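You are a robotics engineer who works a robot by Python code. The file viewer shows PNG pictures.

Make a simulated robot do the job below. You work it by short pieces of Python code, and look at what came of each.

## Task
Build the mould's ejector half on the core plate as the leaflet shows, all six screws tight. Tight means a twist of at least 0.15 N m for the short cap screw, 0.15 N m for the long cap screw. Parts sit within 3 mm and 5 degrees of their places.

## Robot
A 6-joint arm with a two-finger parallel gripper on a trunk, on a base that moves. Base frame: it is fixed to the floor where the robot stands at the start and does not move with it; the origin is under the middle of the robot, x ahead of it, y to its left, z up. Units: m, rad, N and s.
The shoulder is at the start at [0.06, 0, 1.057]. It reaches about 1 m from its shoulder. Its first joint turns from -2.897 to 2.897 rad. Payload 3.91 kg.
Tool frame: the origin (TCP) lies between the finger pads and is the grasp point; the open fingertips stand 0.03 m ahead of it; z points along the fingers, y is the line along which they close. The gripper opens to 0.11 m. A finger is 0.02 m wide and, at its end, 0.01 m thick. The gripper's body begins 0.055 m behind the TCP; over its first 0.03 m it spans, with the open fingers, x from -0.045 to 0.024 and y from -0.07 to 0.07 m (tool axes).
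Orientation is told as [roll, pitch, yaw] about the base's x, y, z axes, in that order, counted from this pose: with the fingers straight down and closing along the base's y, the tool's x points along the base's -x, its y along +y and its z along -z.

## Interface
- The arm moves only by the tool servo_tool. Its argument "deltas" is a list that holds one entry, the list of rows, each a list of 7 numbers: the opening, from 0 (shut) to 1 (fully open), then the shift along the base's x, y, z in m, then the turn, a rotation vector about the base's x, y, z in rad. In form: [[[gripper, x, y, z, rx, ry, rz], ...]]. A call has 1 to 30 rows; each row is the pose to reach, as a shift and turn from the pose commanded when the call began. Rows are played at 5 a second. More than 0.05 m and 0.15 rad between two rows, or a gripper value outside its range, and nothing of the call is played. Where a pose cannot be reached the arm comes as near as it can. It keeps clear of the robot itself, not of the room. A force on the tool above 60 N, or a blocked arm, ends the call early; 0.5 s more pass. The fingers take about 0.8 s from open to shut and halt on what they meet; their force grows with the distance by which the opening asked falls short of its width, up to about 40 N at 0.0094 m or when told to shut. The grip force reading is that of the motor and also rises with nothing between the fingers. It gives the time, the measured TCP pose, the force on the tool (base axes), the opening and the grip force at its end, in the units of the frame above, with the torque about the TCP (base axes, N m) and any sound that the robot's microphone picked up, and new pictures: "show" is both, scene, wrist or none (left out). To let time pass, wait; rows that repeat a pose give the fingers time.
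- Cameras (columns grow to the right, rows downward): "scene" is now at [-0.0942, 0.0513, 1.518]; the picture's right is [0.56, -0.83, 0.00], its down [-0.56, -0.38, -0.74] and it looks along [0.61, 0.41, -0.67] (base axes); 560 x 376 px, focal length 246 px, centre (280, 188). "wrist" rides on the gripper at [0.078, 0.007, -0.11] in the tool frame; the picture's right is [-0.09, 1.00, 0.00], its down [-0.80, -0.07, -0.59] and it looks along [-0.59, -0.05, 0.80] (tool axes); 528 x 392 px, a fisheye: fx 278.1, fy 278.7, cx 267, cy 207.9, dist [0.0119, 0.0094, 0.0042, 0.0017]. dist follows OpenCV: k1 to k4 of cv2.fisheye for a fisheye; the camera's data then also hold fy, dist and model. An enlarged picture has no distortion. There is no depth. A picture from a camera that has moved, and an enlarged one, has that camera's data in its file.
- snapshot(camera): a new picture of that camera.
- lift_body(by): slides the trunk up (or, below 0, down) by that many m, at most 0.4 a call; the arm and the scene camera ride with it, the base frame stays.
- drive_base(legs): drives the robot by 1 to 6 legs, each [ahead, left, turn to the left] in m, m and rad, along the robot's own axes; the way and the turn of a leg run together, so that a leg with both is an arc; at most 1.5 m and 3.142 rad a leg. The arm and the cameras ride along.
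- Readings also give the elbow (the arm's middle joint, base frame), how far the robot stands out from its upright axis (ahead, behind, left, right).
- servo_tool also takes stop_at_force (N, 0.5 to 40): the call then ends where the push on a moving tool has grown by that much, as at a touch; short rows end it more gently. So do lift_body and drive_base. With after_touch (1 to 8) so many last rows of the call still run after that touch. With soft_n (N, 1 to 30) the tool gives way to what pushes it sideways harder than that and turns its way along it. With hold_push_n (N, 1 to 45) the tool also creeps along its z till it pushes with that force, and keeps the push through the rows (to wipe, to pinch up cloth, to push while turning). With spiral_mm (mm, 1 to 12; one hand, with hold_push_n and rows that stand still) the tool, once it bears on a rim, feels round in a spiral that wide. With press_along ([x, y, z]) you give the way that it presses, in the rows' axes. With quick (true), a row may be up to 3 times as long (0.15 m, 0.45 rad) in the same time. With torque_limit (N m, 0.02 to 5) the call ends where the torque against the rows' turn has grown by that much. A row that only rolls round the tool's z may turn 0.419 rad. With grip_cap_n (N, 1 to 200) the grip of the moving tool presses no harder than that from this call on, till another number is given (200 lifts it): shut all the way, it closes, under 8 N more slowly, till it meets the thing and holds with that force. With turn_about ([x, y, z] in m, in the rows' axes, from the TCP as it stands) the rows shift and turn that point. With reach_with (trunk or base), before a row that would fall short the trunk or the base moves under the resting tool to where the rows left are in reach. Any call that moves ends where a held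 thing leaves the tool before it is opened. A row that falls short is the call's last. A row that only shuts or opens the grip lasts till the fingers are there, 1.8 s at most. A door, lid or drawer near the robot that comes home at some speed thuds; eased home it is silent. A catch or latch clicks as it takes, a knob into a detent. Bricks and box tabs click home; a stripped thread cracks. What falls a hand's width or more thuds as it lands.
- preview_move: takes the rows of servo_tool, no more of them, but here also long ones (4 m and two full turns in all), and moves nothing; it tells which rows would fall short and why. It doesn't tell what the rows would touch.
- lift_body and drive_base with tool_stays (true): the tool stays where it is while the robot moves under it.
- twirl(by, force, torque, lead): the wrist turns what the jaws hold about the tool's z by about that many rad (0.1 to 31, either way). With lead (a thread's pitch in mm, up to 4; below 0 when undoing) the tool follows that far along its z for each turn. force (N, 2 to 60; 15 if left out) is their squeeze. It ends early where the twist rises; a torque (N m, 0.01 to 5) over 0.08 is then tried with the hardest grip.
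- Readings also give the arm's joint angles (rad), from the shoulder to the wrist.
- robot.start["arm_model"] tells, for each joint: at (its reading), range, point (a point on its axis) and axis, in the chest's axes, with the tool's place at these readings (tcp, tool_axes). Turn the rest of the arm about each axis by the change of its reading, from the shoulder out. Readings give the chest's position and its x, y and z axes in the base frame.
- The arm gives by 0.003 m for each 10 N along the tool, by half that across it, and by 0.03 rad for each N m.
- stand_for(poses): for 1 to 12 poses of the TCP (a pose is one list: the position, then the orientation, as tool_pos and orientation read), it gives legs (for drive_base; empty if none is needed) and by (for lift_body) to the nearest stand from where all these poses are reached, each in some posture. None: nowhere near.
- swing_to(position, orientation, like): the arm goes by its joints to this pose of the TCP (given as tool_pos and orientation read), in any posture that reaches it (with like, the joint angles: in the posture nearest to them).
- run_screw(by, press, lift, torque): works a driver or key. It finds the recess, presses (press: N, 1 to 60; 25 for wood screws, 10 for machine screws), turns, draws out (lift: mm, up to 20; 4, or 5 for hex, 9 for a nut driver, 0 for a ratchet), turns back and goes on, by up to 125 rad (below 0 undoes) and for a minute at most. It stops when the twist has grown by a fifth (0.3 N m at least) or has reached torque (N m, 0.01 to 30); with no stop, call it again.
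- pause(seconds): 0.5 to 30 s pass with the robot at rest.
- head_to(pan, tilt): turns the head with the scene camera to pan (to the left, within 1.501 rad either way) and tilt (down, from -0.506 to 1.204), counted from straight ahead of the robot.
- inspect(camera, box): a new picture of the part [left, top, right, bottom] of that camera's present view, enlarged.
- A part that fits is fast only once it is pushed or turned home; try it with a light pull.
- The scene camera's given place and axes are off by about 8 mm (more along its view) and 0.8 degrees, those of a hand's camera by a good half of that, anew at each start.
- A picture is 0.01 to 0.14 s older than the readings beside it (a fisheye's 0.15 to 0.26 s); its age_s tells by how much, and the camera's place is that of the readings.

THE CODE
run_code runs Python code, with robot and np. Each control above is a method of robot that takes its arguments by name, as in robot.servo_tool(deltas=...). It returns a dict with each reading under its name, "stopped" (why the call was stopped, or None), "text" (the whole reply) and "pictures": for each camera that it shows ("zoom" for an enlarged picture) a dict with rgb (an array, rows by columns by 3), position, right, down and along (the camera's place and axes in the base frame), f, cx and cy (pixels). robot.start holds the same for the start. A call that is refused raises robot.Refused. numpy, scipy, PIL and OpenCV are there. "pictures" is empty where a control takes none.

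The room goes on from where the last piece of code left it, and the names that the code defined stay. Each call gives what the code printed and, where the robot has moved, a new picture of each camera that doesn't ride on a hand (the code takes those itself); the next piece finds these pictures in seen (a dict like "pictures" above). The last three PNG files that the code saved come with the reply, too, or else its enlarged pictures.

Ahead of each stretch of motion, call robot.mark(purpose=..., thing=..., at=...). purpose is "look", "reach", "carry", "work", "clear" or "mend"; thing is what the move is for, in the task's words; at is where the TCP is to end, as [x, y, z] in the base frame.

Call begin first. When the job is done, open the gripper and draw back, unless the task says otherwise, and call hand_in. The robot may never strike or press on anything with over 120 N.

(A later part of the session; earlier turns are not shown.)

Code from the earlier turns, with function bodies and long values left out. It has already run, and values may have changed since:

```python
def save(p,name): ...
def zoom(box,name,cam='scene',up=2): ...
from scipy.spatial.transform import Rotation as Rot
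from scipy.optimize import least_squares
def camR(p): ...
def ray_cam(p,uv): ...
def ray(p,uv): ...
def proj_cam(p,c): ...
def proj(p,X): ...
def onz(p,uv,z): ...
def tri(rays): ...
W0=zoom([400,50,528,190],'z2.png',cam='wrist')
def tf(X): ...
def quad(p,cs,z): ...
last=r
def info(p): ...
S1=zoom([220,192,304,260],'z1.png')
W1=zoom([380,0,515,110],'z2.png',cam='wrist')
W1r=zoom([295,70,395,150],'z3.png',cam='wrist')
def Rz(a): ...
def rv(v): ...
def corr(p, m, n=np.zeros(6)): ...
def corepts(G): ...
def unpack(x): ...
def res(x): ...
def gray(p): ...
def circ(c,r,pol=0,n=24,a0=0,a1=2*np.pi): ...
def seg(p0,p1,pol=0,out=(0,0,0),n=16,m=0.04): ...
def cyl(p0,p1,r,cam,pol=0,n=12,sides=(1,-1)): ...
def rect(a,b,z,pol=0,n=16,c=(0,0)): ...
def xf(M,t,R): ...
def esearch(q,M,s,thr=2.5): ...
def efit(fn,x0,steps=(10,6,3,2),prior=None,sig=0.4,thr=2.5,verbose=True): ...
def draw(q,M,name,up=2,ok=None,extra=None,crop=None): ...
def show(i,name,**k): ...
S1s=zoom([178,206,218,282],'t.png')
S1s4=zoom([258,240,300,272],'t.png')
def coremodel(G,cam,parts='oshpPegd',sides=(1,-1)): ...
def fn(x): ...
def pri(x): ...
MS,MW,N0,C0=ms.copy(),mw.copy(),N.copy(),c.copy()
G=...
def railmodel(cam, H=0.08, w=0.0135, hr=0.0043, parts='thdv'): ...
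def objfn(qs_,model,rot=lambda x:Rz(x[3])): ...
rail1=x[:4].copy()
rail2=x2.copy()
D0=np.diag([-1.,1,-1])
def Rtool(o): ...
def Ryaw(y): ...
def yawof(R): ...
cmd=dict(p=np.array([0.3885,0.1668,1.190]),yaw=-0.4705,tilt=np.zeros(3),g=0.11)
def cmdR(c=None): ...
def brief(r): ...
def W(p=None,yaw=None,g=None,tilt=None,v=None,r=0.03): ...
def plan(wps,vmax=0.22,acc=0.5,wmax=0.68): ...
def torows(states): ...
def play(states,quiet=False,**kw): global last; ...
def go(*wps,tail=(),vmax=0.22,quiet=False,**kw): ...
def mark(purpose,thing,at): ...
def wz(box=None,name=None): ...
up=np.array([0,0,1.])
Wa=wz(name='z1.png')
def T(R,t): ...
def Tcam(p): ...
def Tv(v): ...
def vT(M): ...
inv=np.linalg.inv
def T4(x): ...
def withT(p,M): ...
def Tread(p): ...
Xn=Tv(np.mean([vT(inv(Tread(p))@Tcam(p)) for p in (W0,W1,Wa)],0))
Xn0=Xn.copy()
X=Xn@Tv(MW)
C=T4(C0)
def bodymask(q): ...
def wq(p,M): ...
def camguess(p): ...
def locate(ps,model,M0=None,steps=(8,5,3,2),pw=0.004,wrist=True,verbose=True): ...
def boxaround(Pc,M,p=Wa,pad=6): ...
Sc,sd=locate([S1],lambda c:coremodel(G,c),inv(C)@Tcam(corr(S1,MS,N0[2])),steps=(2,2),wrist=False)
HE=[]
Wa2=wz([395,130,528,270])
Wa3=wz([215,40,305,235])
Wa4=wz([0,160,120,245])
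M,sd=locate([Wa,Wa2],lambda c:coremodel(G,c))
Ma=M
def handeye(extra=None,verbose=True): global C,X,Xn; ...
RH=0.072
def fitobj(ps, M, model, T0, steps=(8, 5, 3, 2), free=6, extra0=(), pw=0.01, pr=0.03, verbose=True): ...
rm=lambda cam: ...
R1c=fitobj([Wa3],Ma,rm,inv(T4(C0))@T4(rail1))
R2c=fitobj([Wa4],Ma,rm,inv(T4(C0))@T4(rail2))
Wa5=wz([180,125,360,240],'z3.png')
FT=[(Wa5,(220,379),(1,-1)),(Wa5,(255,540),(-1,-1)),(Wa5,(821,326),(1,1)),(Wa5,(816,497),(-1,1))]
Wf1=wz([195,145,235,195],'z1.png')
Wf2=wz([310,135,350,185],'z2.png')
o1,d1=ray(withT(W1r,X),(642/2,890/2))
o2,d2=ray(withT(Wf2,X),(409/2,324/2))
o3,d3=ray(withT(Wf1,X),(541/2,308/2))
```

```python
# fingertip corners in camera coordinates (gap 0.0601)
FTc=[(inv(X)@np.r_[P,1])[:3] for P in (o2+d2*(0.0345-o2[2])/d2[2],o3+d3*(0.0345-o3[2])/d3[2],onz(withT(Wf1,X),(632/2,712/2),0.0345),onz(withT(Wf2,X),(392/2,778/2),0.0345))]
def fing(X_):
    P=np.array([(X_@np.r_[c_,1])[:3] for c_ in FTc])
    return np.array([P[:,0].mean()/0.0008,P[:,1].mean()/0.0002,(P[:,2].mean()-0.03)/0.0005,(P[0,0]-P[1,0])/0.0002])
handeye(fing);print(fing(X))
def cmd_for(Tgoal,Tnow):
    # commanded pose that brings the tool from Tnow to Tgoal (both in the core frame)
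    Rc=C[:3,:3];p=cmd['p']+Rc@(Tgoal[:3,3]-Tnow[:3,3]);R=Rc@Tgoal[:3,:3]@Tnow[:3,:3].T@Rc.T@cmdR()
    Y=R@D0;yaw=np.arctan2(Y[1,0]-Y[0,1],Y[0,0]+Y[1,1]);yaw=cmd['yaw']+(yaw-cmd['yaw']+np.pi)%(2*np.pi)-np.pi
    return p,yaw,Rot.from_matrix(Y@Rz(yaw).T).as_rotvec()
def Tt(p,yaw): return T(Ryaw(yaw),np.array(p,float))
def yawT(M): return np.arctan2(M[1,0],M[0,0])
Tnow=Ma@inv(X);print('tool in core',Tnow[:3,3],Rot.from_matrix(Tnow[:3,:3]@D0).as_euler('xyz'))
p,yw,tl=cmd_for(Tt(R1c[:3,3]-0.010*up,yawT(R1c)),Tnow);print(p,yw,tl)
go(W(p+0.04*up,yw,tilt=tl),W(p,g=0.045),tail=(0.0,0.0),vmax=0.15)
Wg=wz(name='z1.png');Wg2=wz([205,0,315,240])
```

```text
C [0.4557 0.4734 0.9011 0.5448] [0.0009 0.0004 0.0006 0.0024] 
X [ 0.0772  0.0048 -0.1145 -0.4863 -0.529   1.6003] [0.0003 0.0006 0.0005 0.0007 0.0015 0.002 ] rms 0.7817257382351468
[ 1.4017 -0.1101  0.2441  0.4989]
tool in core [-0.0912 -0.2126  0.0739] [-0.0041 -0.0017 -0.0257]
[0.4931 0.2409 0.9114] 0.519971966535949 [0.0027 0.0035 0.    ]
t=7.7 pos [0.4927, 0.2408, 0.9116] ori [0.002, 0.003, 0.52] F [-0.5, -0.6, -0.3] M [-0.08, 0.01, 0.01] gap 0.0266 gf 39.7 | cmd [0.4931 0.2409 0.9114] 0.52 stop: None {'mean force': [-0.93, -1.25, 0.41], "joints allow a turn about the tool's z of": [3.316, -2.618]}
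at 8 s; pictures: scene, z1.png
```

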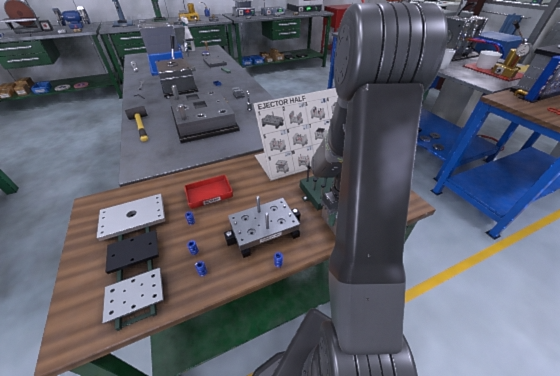

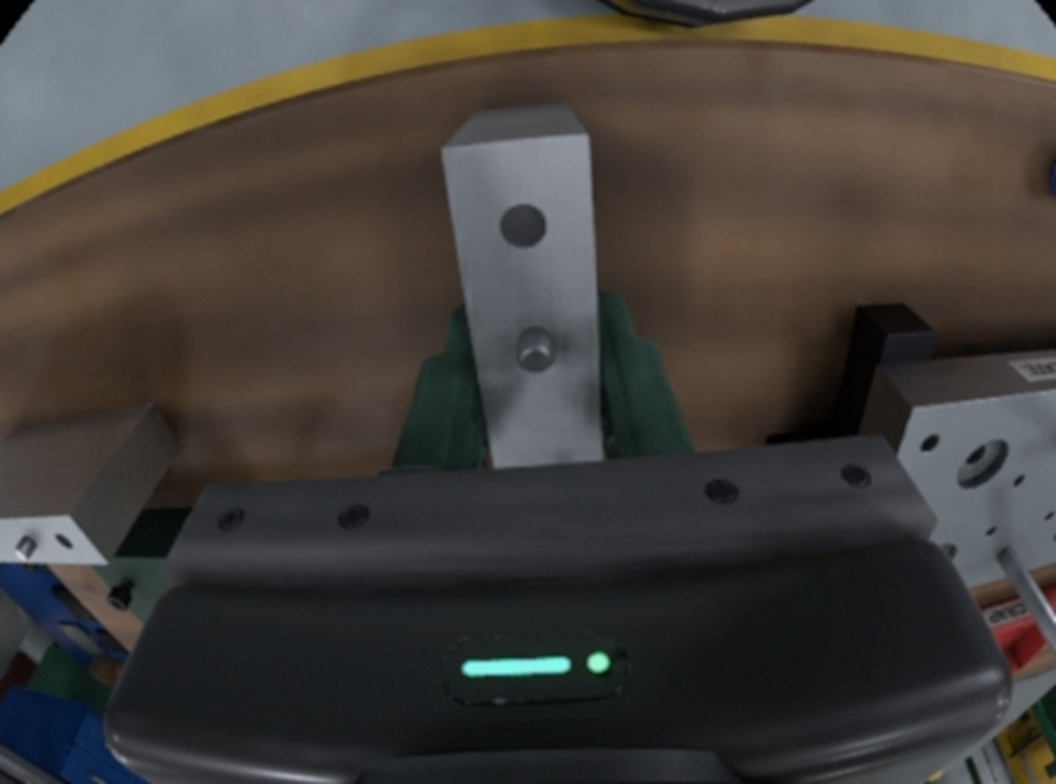

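```python
def B(f,l=None,z=None):
    v=np.array(f if l is None else (f,l,z),float);return C[:3,:3]@v+C[:3,3]
def cyaw(): return yawT(C)
def eul(M): return np.r_[M[:3,3],Rot.from_matrix(M[:3,:3]).as_euler('xyz')]
TD=T(D0,np.zeros(3))
Hin=fitobj([Wg2],X,rm,T(D0,np.array([0,0,-0.010])));print('rail in tool',eul(Hin@TD),efit.sd)
mark('carry','spacer block (first)',B(0,0.0845,0.062))
go(W(B(-0.087,-0.21,0.155),r=0.08),W(B(0,0.0845,0.155),cyaw(),r=0.04),W(B(0,0.0845,0.083)))
Wb=wz(name='z1.png')
```

```text
fit n=76/172 inl=75 med=0.09px
rail in tool [-0.001   0.0001 -0.0103  0.0039 -0.0051 -0.0003] [0.     0.0001 0.0001 0.0009 0.0009 0.0012]
t=10.9 pos [0.4101, 0.5471, 0.9844] ori [0.008, 0.007, 0.545] F [0.2, -0.5, -5.9] M [0.0, 0.0, 0.04] gap 0.0266 gf 40.0 | cmd [0.4119 0.5457 0.9841] 0.5448 stop: None {"joints allow a turn about the tool's z of": [2.618, -3.316]}
at 11 s; pictures: scene, z1.png
```

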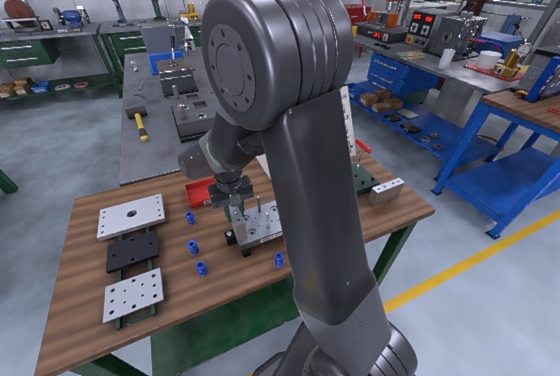

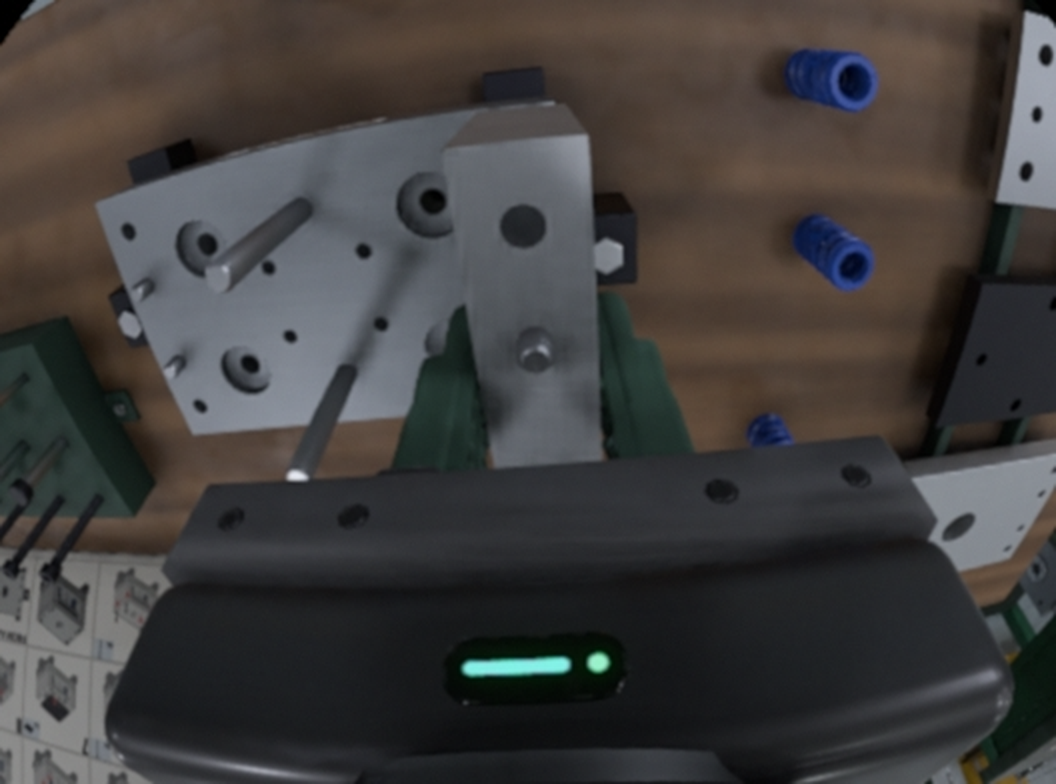

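```python
OCC=[]  # (pose in the working frame, lo, hi)
def hit(o,P,Tb,lo,hi):
    Ti=inv(Tb);o=Ti[:3,:3]@o+Ti[:3,3];d=P@Ti[:3,:3].T+Ti[:3,3]-o;d=np.where(abs(d)<1e-9,1e-9,d)
    t1=(np.array(lo)-o)/d;t2=(np.array(hi)-o)/d;a=np.minimum(t1,t2).max(1);b=np.maximum(t1,t2).min(1)
    return (a<b)&(a<0.985)&(b>0)
def wq(p,M):
    q=withT(p,M);bm=bodymask(q);occ=list(OCC)
    def m(P,uv):
        ok=bm(P,uv)
        for Tb,lo,hi in occ: ok&=~hit(q['position'],P,Tb,lo,hi)
        return ok
    q['mask']=m;return q
def wz(box=None,name=None):
    if box is None:p=robot.snapshot(camera='wrist')['pictures']['wrist']
    else:p=robot.inspect(camera='wrist',box=[float(b) for b in box])['pictures']['zoom']
    p['tool']=(np.array(last['tool_pos']),np.array(last['orientation']));p['cmd']=dict(cmd);p['gap']=last['finger_gap'];gray(p)
    if name:draw(p,None,name)
    return p
railbox=((-0.0645,-0.015,-0.073),(0.0645,0.015,0.001))
Wb=wz();Wb2=wz([40,45,240,245]);Wb3=wz([205,30,315,240])
OCC=[];Hin=fitobj([Wb3],X,lambda cam:np.vstack([rm(cam),seg((-0.063,-0.0135,-0.072),(-0.063,0.0135,-0.072))[:0]]),Hin,steps=(3,2));print('rail in tool',eul(Hin@TD),efit.sd);show(0,'z2.png')
OCC=[(camguess(Wb)@inv(X)@Hin,)+railbox]
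Mb,sd=locate([Wb2],lambda c:coremodel(G,c));show(0,'z1.png');print(sd)
M_,sd_=locate([Wb],lambda c:coremodel(G,c));print('fisheye vs zoom',vT(inv(Mb)@M_))
HE.append((Wb,Mb,sd));handeye(fing)
Rnow=Mb@inv(X)@Hin;print('rail in core',eul(Rnow),'bottom',(Rnow@[0,0,-RH,1])[:3]);print('tool',eul(Mb@inv(X)@TD))
Sb=zoom([215,195,275,250],'z3.png')
```

```text
fit n=73/172 inl=73 med=0.08px
rail in tool [-0.0011  0.0001 -0.0101  0.003  -0.0041 -0.0002] [0.     0.     0.0001 0.0008 0.0008 0.001 ]
  fit n=310/448 inl=300 med=0.18px
[0.0001 0.0002 0.0001 0.0006 0.0007 0.0005]
  fit n=308/448 inl=306 med=0.19px
fisheye vs zoom [ 0.0001  0.0004 -0.0003  0.0009  0.0003  0.0004]
C [0.4557 0.4736 0.9006 0.5438] [0.0006 0.0004 0.0006 0.0015] 
X [ 0.0776  0.0048 -0.1145 -0.4867 -0.529   1.6015] [0.0002 0.0005 0.0005 0.0006 0.0011 0.0013] rms 0.9114918734510158
rail in core [-0.0003  0.0862  0.0951  0.0069  0.002   0.0009] bottom [-0.0004  0.0867  0.0231]
tool [-0.0015  0.0862  0.085   0.0099  0.0061  0.0008]
at 11 s; pictures: z2.png, z1.png, z3.png
```

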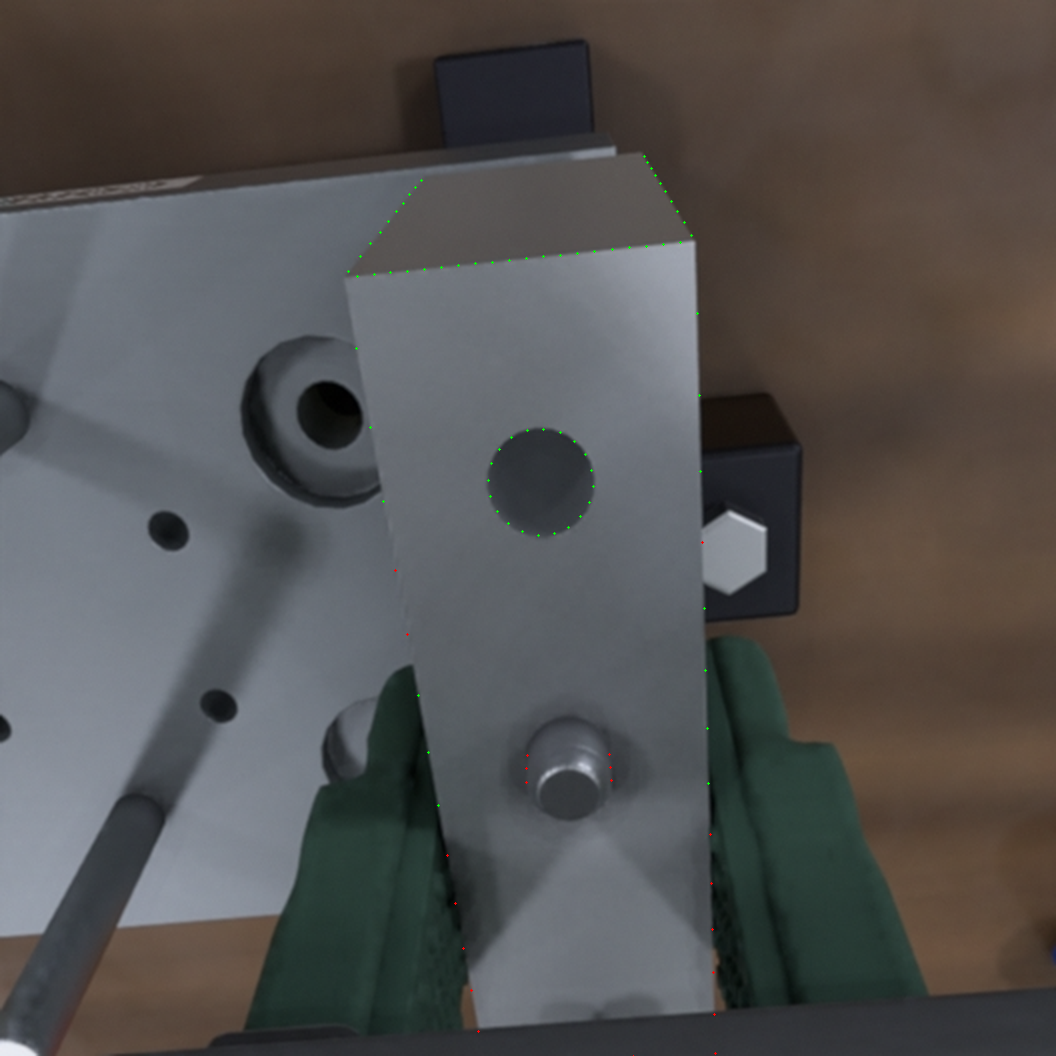

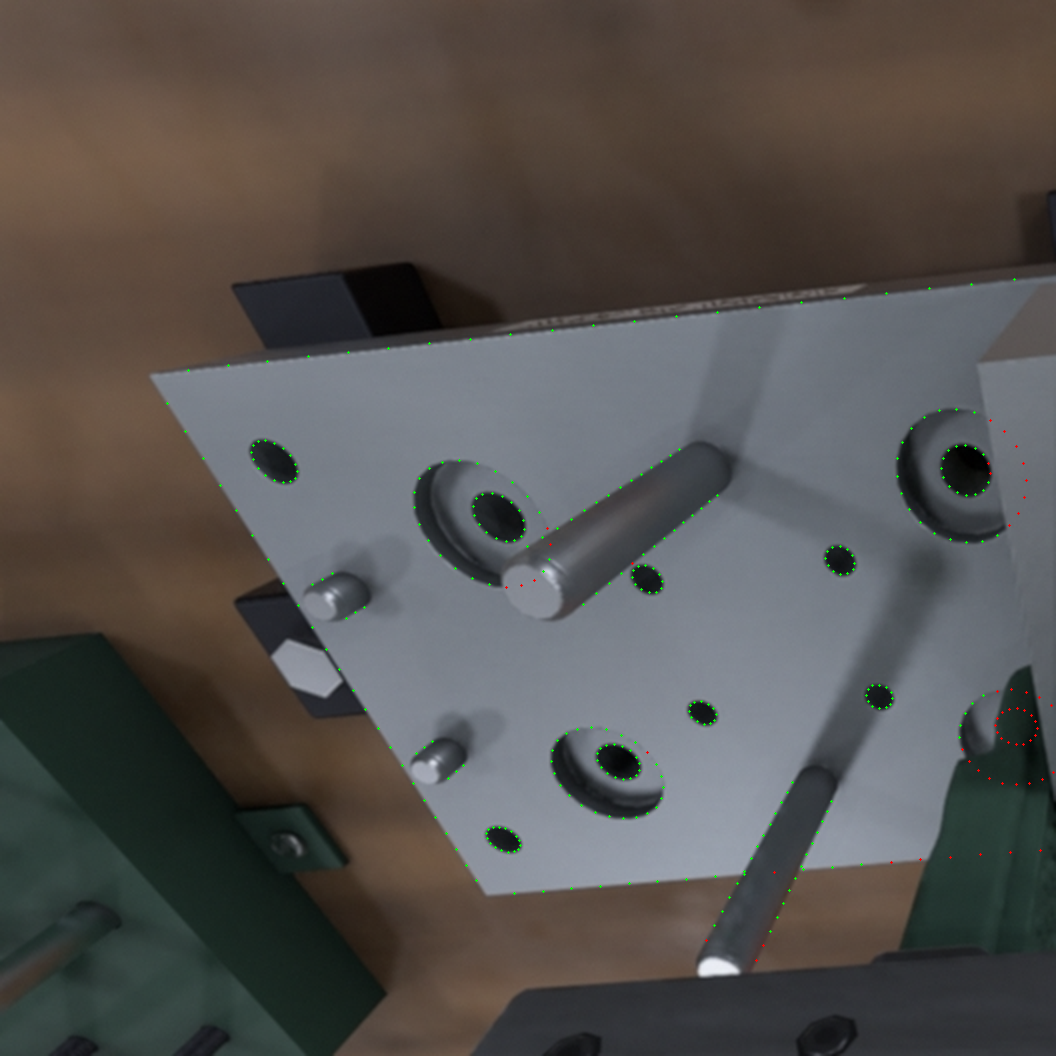

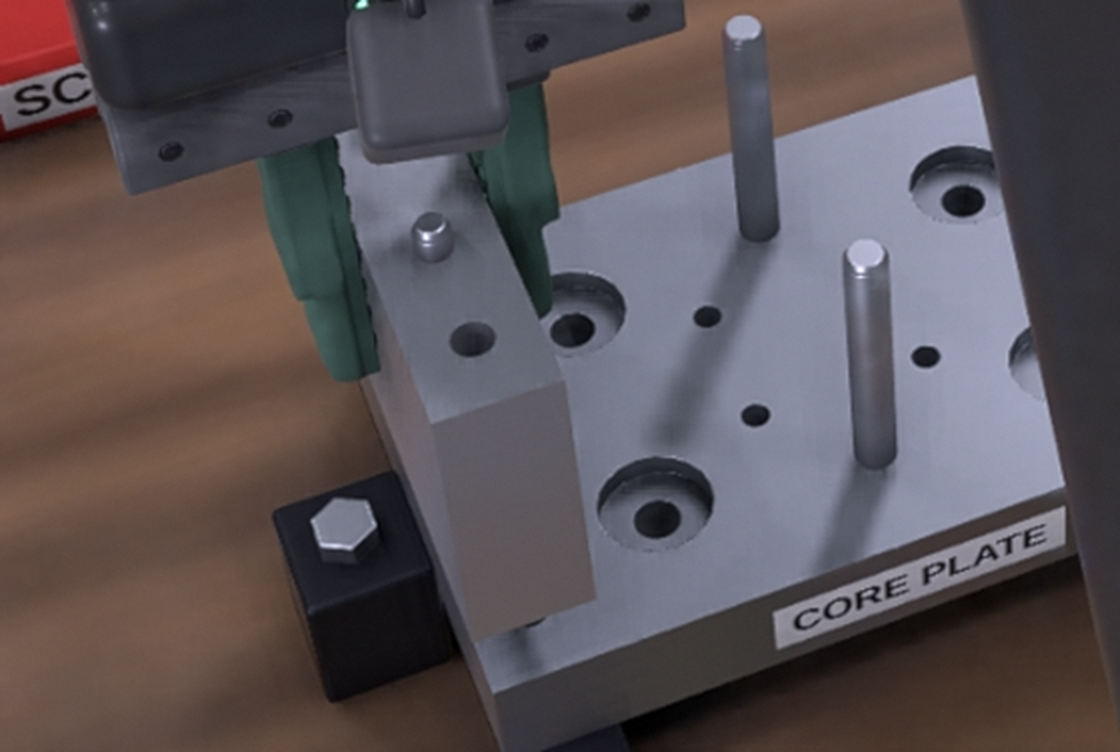

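```python
def Tp(f,l,z,yaw=0): return T(Rz(yaw),np.array([f,l,z],float))
Tnow=Mb@inv(X)
p,yw,tl=cmd_for(Tp(0,0.0845,RH+0.0125)@inv(Hin),Tnow);print(p,yw,tl)
go(W(p,yw,tilt=tl),vmax=0.04)
def look_core(box=None,held=None,model=None,add=True,name=None,M0=None,steps=(8,5,3,2)):
    global OCC
    p0=wz();ps=[p0]
    if box is not None: ps=[wz(b) for b in (box if isinstance(box[0],(list,tuple)) else [box])]
    M0=camguess(p0) if M0 is None else M0
    OCC=list(FIX)+([(M0@inv(X)@held[0],)+held[1]] if held else [])
    M,sd=locate(ps,model or (lambda c:coremodel(G,c)),M0,steps=steps)
    if name: show(0,name)
    if add: HE.append((p0,M,sd))
    Tn=M@inv(X);print('  tool in core',eul(Tn@TD),'sd',sd[:3].max().round(5),'vs readings',(M[:3,3]-M0[:3,3]))
    return M,Tn
FIX=[]
M,Tnow=look_core([40,45,240,245],(Hin,railbox))
Rnow=Tnow@Hin;print('rail in core',eul(Rnow),'bottom',(Rnow@[0,0,-RH,1])[:3])
```

```text
[0.413  0.5444 0.9735] 0.5438802374235183 [-0.0021 -0.0018 -0.    ]
t=11.7 pos [0.4116, 0.5448, 0.973] ori [0.001, -0.003, 0.544] F [-0.1, -0.1, -5.7] M [-0.02, -0.01, 0.02] gap 0.0266 gf 39.9 | cmd [0.413  0.5444 0.9735] 0.5439 stop: None {"joints allow a turn about the tool's z of": [2.618, -3.316]}
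  fit n=302/448 inl=291 med=0.19px
  tool in core [-0.0009  0.084   0.0744  0.0052  0.0004  0.001 ] sd 0.00018 vs readings [ 0.0004 -0.001   0.0014]
rail in core [ 0.0002  0.084   0.0845  0.0021 -0.0038  0.0012] bottom [0.0004 0.0842 0.0125]
at 12 s; pictures: scene, 067_zoom.png
```

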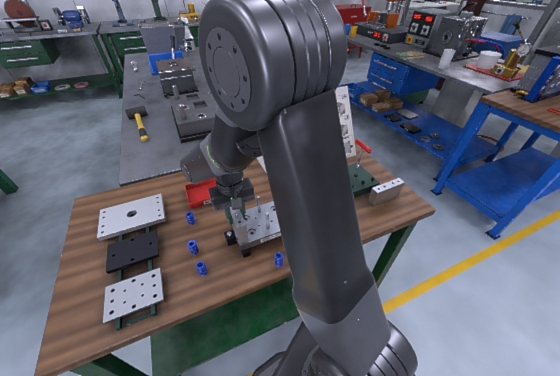

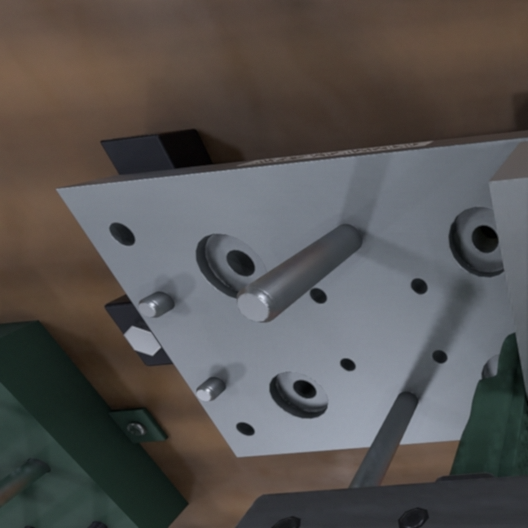

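```python
p=cmd['p']+C[:3,:3]@np.array([-0.0003,0.0002,0])
r=go(W(p-0.003*up,r=0),W(p-0.0142*up),vmax=0.02,stop_at_force=12)
M,Tnow=look_core([40,60,240,260],(Hin,railbox),add=False)
Wb3=wz([205,30,315,240]);OCC=[];Hn=fitobj([Wb3],X,rm,Hin,steps=(5,3,2))
Rnow=Tnow@Hn;print('rail in core',eul(Rnow),'bottom',(Rnow@[0,0,-RH,1])[:3])
Sb=zoom([215,195,275,250],'z3.png')
```

```text
t=12.7 pos [0.4115, 0.5451, 0.9626] ori [-0.003, 0.002, 0.547] F [1.2, 0.3, 2.7] M [0.27, -0.28, 0.0] gap 0.0267 gf 39.7 | cmd [0.4127 0.5444 0.9593] 0.5439 stop: None {"joints allow a turn about the tool's z of": [2.618, -3.316]}
  fit n=297/448 inl=278 med=0.20px
  tool in core [-0.001   0.0846  0.064  -0.0032  0.0041  0.0006] sd 0.00016 vs readings [0.0003 0.0003 0.0023]
  fit n=73/172 inl=73 med=0.10px
rail in core [-0.0002  0.0846  0.0741 -0.0055 -0.0002 -0.0001] bottom [-0.0002  0.0842  0.0021]
at 13 s; pictures: scene, z3.png
```

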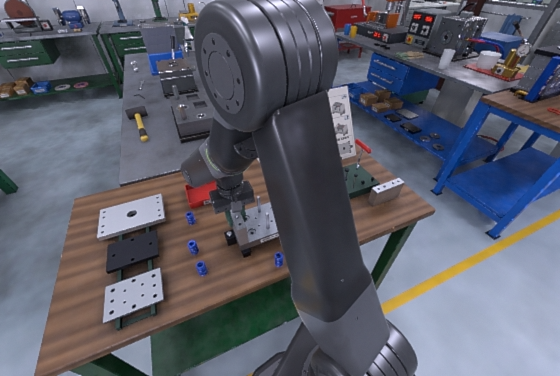

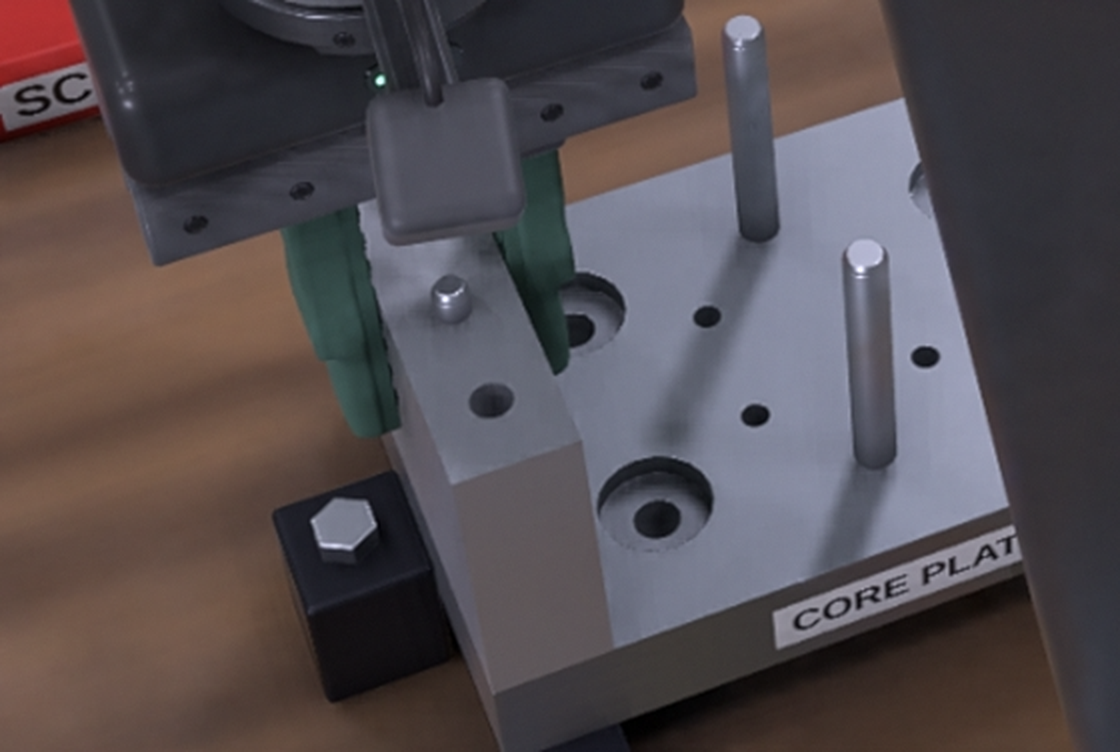

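```python
RH=0.074;railbox=((-0.0645,-0.015,-0.075),(0.0645,0.015,0.001))
def release(g,n=1,dz=0):
    s=np.r_[cmd['p']+dz*up,cmd['yaw'],cmd['tilt'],g];return play([s]*n,quiet=True)
mark('clear','spacer block (first)',B(0,0.0845,0.14))
release(0.05,dz=0.001)
mark('reach','spacer block (second)',B(R2c[:3,3])-0.01*up)
y2=cyaw()+yawT(R2c)
go(W(B(0,0.0845,0.145),tilt=np.zeros(3),r=0.025),W(B(-0.05,-0.43,0.135),y2,0.055,r=0.04),W(B(R2c[:3,3])+0.055*up))
Wc=wz(name='z1.png')
```

```text
t=17.3 pos [0.6483, 0.0542, 0.9762] ori [-0.001, 0.002, -1.0] F [0.8, -0.1, -0.3] M [0.01, 0.03, -0.01] gap 0.0548 gf 0.1 | cmd [0.6497 0.056  0.9764] -0.998 stop: None {"joints allow a turn about the tool's z of": [2.094, -3.665]}
at 17 s; pictures: scene, z1.png
```

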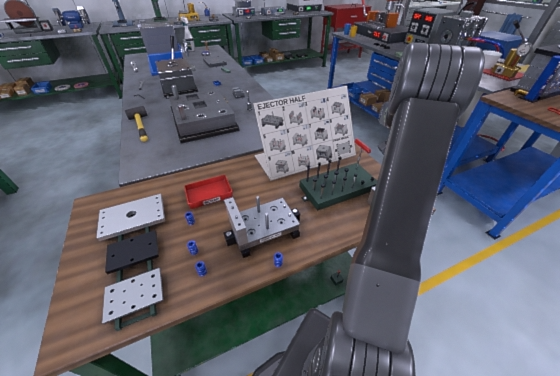

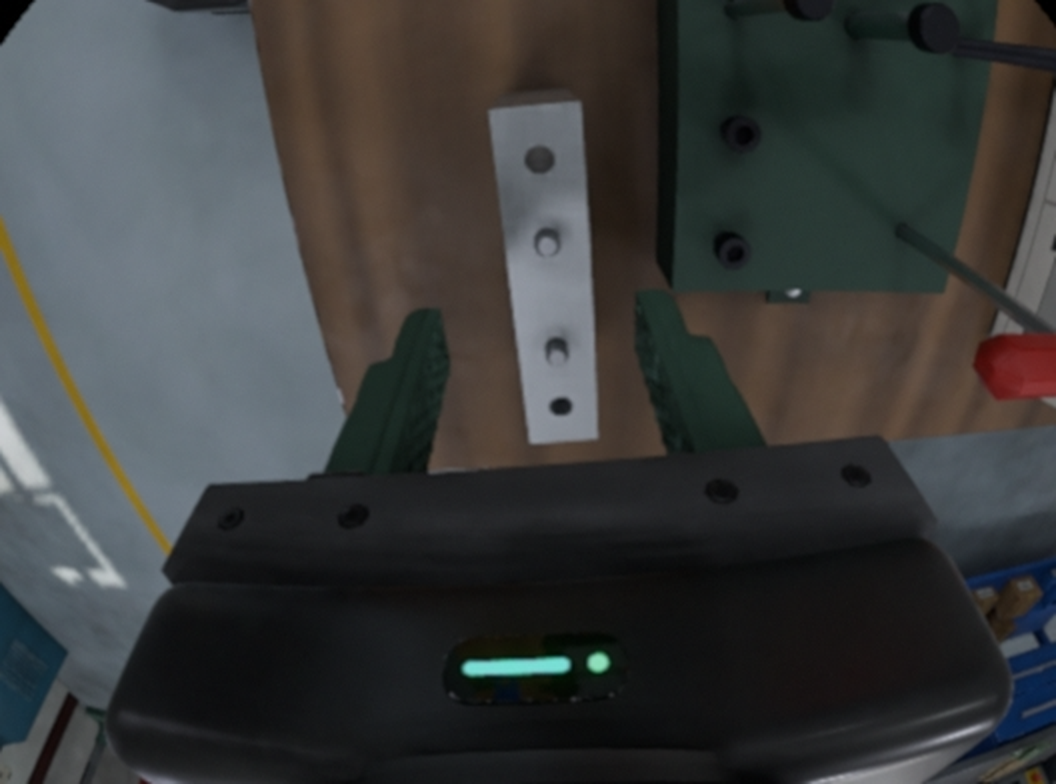

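```python
OCC=[];Wc2=wz([225,35,315,230]);Wc_short=wz([325,40,405,150]);Wc_key=wz([430,90,528,210]);Wc_pins=wz([350,0,528,60])
Mc=camguess(Wc);R2n=fitobj([Wc2],Mc,rm,R2c);print(eul(R2n),eul(R2c))
Mc_true=R2c@inv(R2n)@Mc
Tnow=Mc@inv(X)
p,yw,tl=cmd_for(Tt(R2n[:3,3]-0.010*up,yawT(R2n)),Tnow);print(p,yw,tl)
go(W(p+0.04*up,yw),W(p,g=0.042),tail=(0.0,0.0),vmax=0.15)
Wg2=wz([205,0,315,240]);Hin=fitobj([Wg2],X,rm,T(D0,np.array([0,0,-0.010])));print('rail in tool',eul(Hin@TD))
assert 0.025<last['finger_gap']<0.028
mark('carry','spacer block (second)',B(0,-0.0845,0.064))
go(W(B(-0.06,-0.45,0.135),r=0.06),W(B(-0.06,-0.22,0.13),cyaw()-0.2,r=0.06),W(B(0,-0.0845,0.125),cyaw(),r=0.025),W(B(0,-0.0845,0.085)))
Wb=wz(name='z1.png')
```

```text
fit n=147/172 inl=144 med=0.07px
[-0.0477 -0.4574  0.0196 -0.0012 -0.0019 -1.5418] [-0.05   -0.4577  0.0209  0.0027 -0.0025 -1.5418]
[0.6533 0.0582 0.9101] -0.996639645164711 [-0.0018 -0.0006  0.    ]
t=19.3 pos [0.6523, 0.0575, 0.9109] ori [0.001, 0.002, -1.0] F [-0.6, -1.4, 1.1] M [-0.11, -0.13, -0.07] gap 0.0268 gf 39.6 | cmd [0.6533 0.0582 0.9101] -0.9966 stop: None {'mean force': [0.13, -1.95, 0.42], "joints allow a turn about the tool's z of": [2.094, -3.665]}
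  fit n=68/172 inl=66 med=0.10px
rail in tool [ 0.001   0.0001 -0.0109 -0.0008 -0.0096 -0.0016]
t=23.6 pos [0.4997, 0.4013, 0.9854] ori [0.001, 0.004, 0.543] F [-0.8, -0.9, -6.8] M [0.01, 0.0, 0.0] gap 0.0268 gf 40.2 | cmd [0.4994 0.4013 0.9856] 0.5438 stop: None {"joints allow a turn about the tool's z of": [2.967, -2.967]}
at 24 s; pictures: scene, z1.png
```

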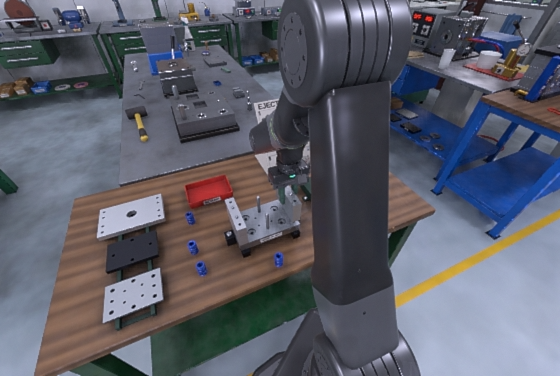

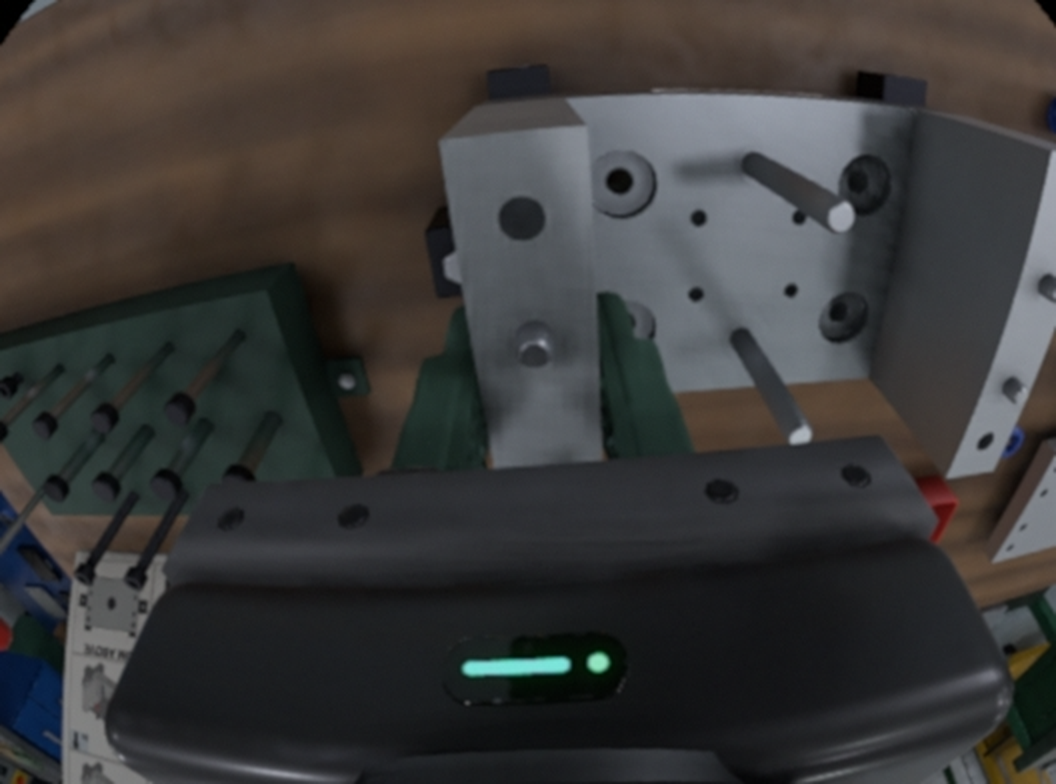

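```python
FIX=[(Tp(0,0.0845,RH),)+railbox]
OCC=[];Wb3=wz([205,30,315,240]);Hin=fitobj([Wb3],X,rm,Hin,steps=(4,3,2));print('rail in tool',eul(Hin@TD))
M,Tnow=look_core([285,35,465,230],(Hin,railbox),name='z1.png')
Wrack1=wz([0,125,190,300]);Mrack1=M.copy()
OCC=[];RL=fitobj([wz([440,50,528,250])],M,rm,Tp(0,0.0845,RH),steps=(4,3,2));print('left rail',eul(RL))
handeye(fing)
Tnow=M@inv(X);Hin=fitobj([Wb3],X,rm,Hin,steps=(2,2))
Rnow=Tnow@Hin;print('rail in core',eul(Rnow),'bottom',(Rnow@[0,0,-RH,1])[:3])
p,yw,tl=cmd_for(Tp(0,-0.0845,RH+0.012)@inv(Hin),Tnow);print(p,yw,tl)
go(W(p,yw,tilt=tl),vmax=0.04)
M,Tnow=look_core([285,35,465,230],(Hin,railbox))
Rnow=Tnow@Hin;print('rail in core',eul(Rnow),'bottom',(Rnow@[0,0,-RH,1])[:3])
```

```text
fit n=74/172 inl=74 med=0.12px
rail in tool [ 0.001   0.     -0.0107  0.0032 -0.0039 -0.0009]
  fit n=242/448 inl=218 med=0.22px
  tool in core [-0.0008 -0.0832  0.0857  0.0025  0.0055 -0.0015] sd 0.00022 vs readings [-0.0003  0.0006  0.0007]
  fit n=132/172 inl=130 med=0.09px
left rail [-0.0003  0.0843  0.0724  0.0012  0.0002  0.0009]
C [0.4557 0.4735 0.9002 0.5439] [0.0005 0.0004 0.0006 0.0013] 
X [ 0.0776  0.0046 -0.1145 -0.4868 -0.5278  1.6018] [0.0002 0.0005 0.0005 0.0005 0.0009 0.0011] rms 0.9603110688288834
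  fit n=74/172 inl=74 med=0.12px
rail in core [-0.0018 -0.0832  0.0964 -0.0007  0.0016 -0.0006] bottom [-0.0019 -0.0832  0.0224]
[0.5016 0.4011 0.9752] 0.5444003111581703 [ 0.0014 -0.001   0.    ]
t=24.4 pos [0.5017, 0.402, 0.9756] ori [-0.001, -0.003, 0.542] F [0.4, 0.0, -5.8] M [0.0, -0.01, -0.03] gap 0.0268 gf 40.4 | cmd [0.5016 0.4011 0.9752] 0.5444 stop: None {"joints allow a turn about the tool's z of": [2.967, -2.967]}
  fit n=246/448 inl=217 med=0.26px
  tool in core [ 0.0004 -0.0851  0.0758  0.0012  0.0061 -0.0023] sd 0.00019 vs readings [-0.0006 -0.0004  0.001 ]
rail in core [-0.0007 -0.0851  0.0865 -0.0011  0.0029 -0.0013] bottom [-0.0009 -0.0852  0.0125]
at 24 s; pictures: scene, z1.png
```

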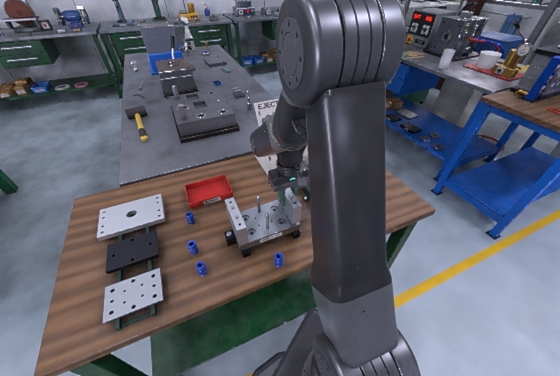

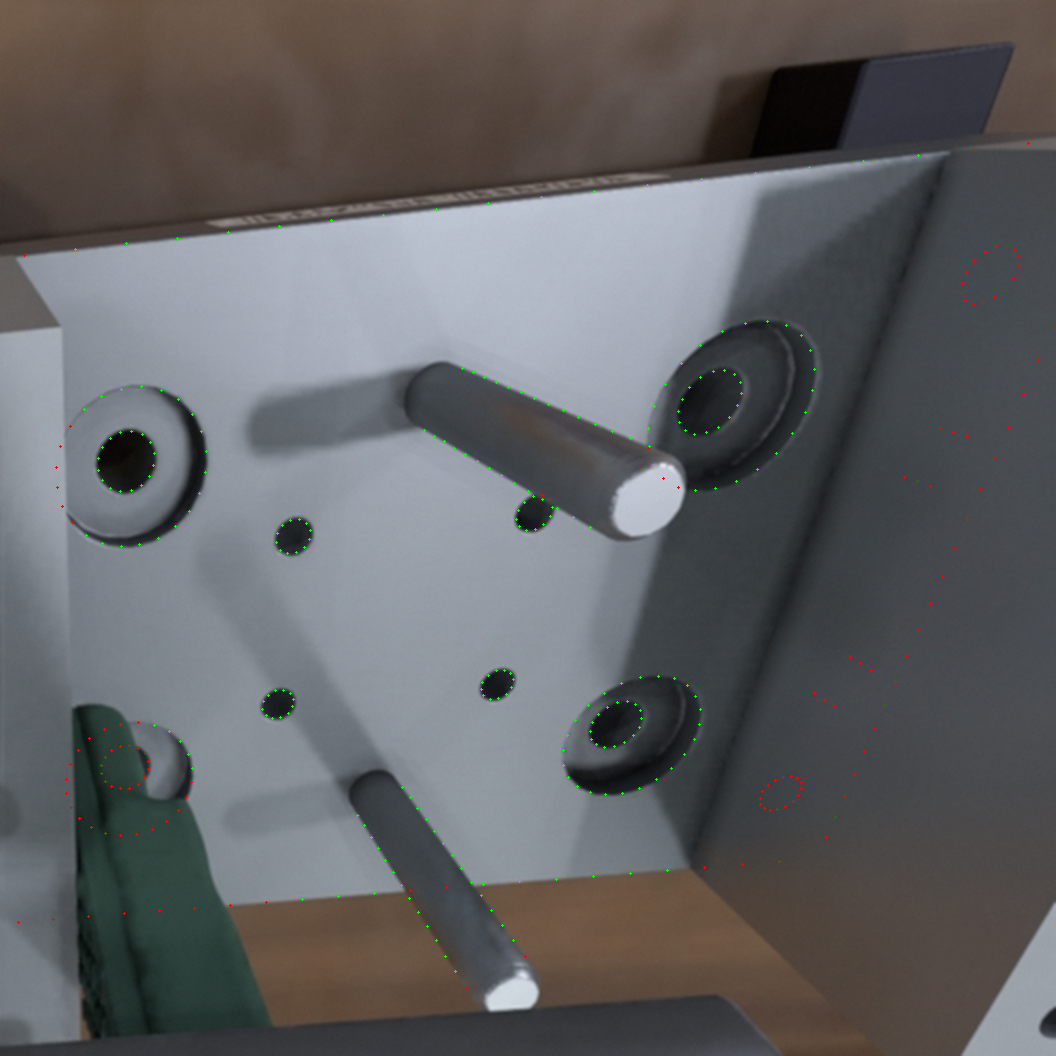

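```python
p=cmd['p']+C[:3,:3]@np.array([0.0008,0.0005,0])
r=go(W(p-0.0015*up,r=0),W(p-0.0135*up),vmax=0.02,stop_at_force=12)
M,Tnow=look_core([285,45,475,240],(Hin,railbox),add=False)
Wb3=wz([205,30,315,240]);OCC=[];Hn=fitobj([Wb3],X,rm,Hin,steps=(5,3,2))
Rnow=Tnow@Hn;print('rail in core',eul(Rnow),'bottom',(Rnow@[0,0,-RH,1])[:3])
Sb=zoom([222,180,312,255],'z3.png')
```

```text
t=25.5 pos [0.5004, 0.4007, 0.9634] ori [0.0, 0.003, 0.541] F [0.5, 1.0, -4.6] M [0.05, 0.08, 0.03] gap 0.0268 gf 39.2 | cmd [0.5021 0.4019 0.9617] 0.5444 stop: None {"joints allow a turn about the tool's z of": [2.967, -2.967]}
  fit n=237/448 inl=203 med=0.31px
  tool in core [ 0.0008 -0.0846  0.0643 -0.0009 -0.0011 -0.0023] sd 0.00018 vs readings [-0.      0.0002  0.0016]
  fit n=74/172 inl=74 med=0.11px
rail in core [-0.0003 -0.0846  0.0749 -0.0028 -0.0042 -0.001 ] bottom [-0.     -0.0848  0.0009]
at 25 s; pictures: scene, z3.png
```

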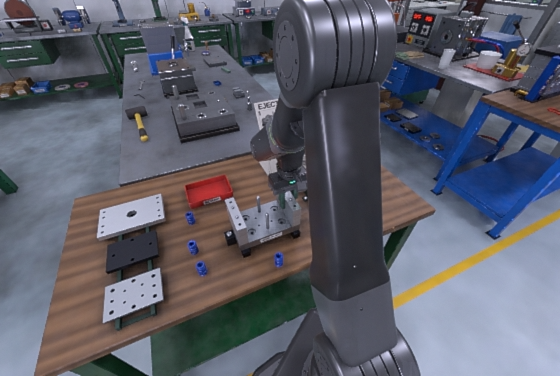

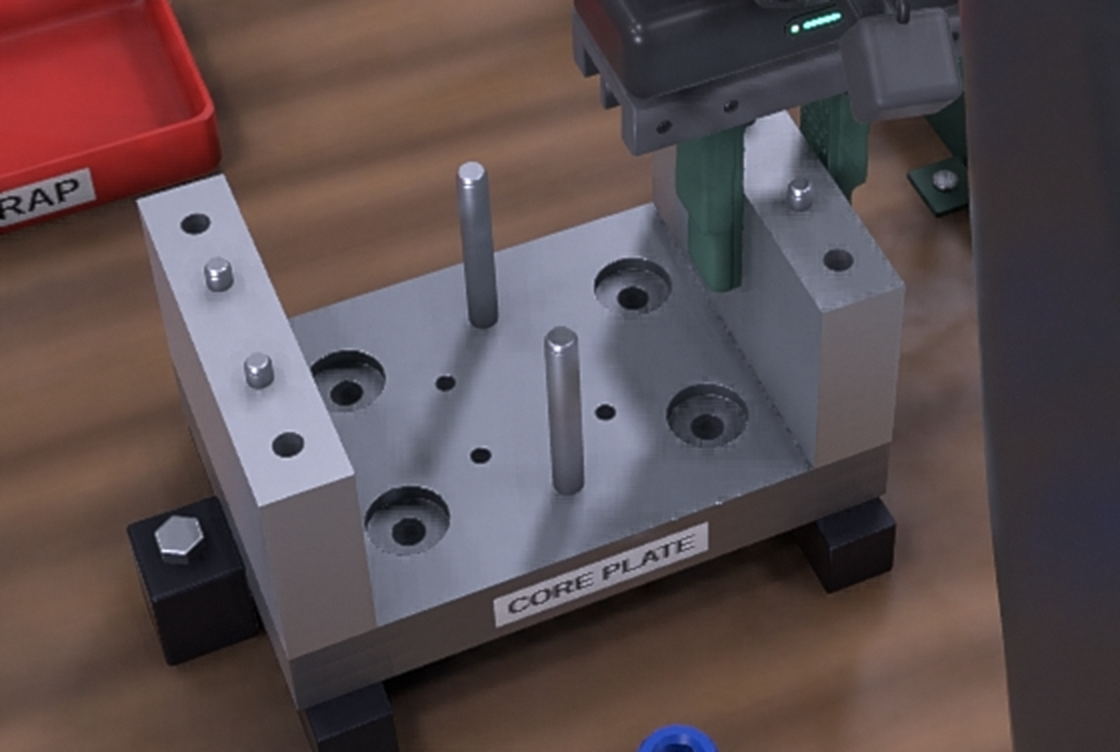

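```python
ZT=-0.053
Sb2=zoom([222,180,312,255],'t.png')
Sc2,sd=locate([Sb2],lambda c:coremodel(G,c,'pPeg'),Sc,steps=(3,2),wrist=False);print('scene shift',vT(inv(Sc)@Sc2))
OCC=[];print('left rail by scene',eul(fitobj([Sb2],Sc2,rm,Tp(0,0.0845,RH),steps=(3,2),free=4)))
draw(S1s,None,'z1.png');draw(S1s4,None,'z2.png')
def bluemask(p):
    a=np.asarray(p['rgb']).astype(float);return (a[...,2]-np.maximum(a[...,0],a[...,1]))>25
from scipy import ndimage
SP=[]
for p in (S1s,S1s4):
    lab,n=ndimage.label(ndimage.binary_fill_holes(ndimage.binary_closing(bluemask(p),iterations=2)))
    for i in range(1,n+1):
        ys,xs=np.nonzero(lab==i)
        if len(ys)>300: SP.append(onz(withT(p,Sc),(xs.mean()+.5,ys.mean()+.5),ZT+0.021));print(SP[-1],len(ys))
```

```text
fit n=246/264 inl=242 med=0.10px
scene shift [-0.002  -0.0015  0.001  -0.0014  0.0008 -0.0016]
  fit n=152/172 inl=149 med=0.08px
left rail by scene [-0.0018  0.0846  0.0741  0.     -0.      0.0006]
[ 0.1322  0.2144 -0.032 ] 2336
[ 0.0107  0.2258 -0.032 ] 2804
[-0.0693  0.2159 -0.032 ] 3115
[-0.1323  0.0057 -0.032 ] 15175
at 25 s; pictures: t.png, z1.png, z2.png
```

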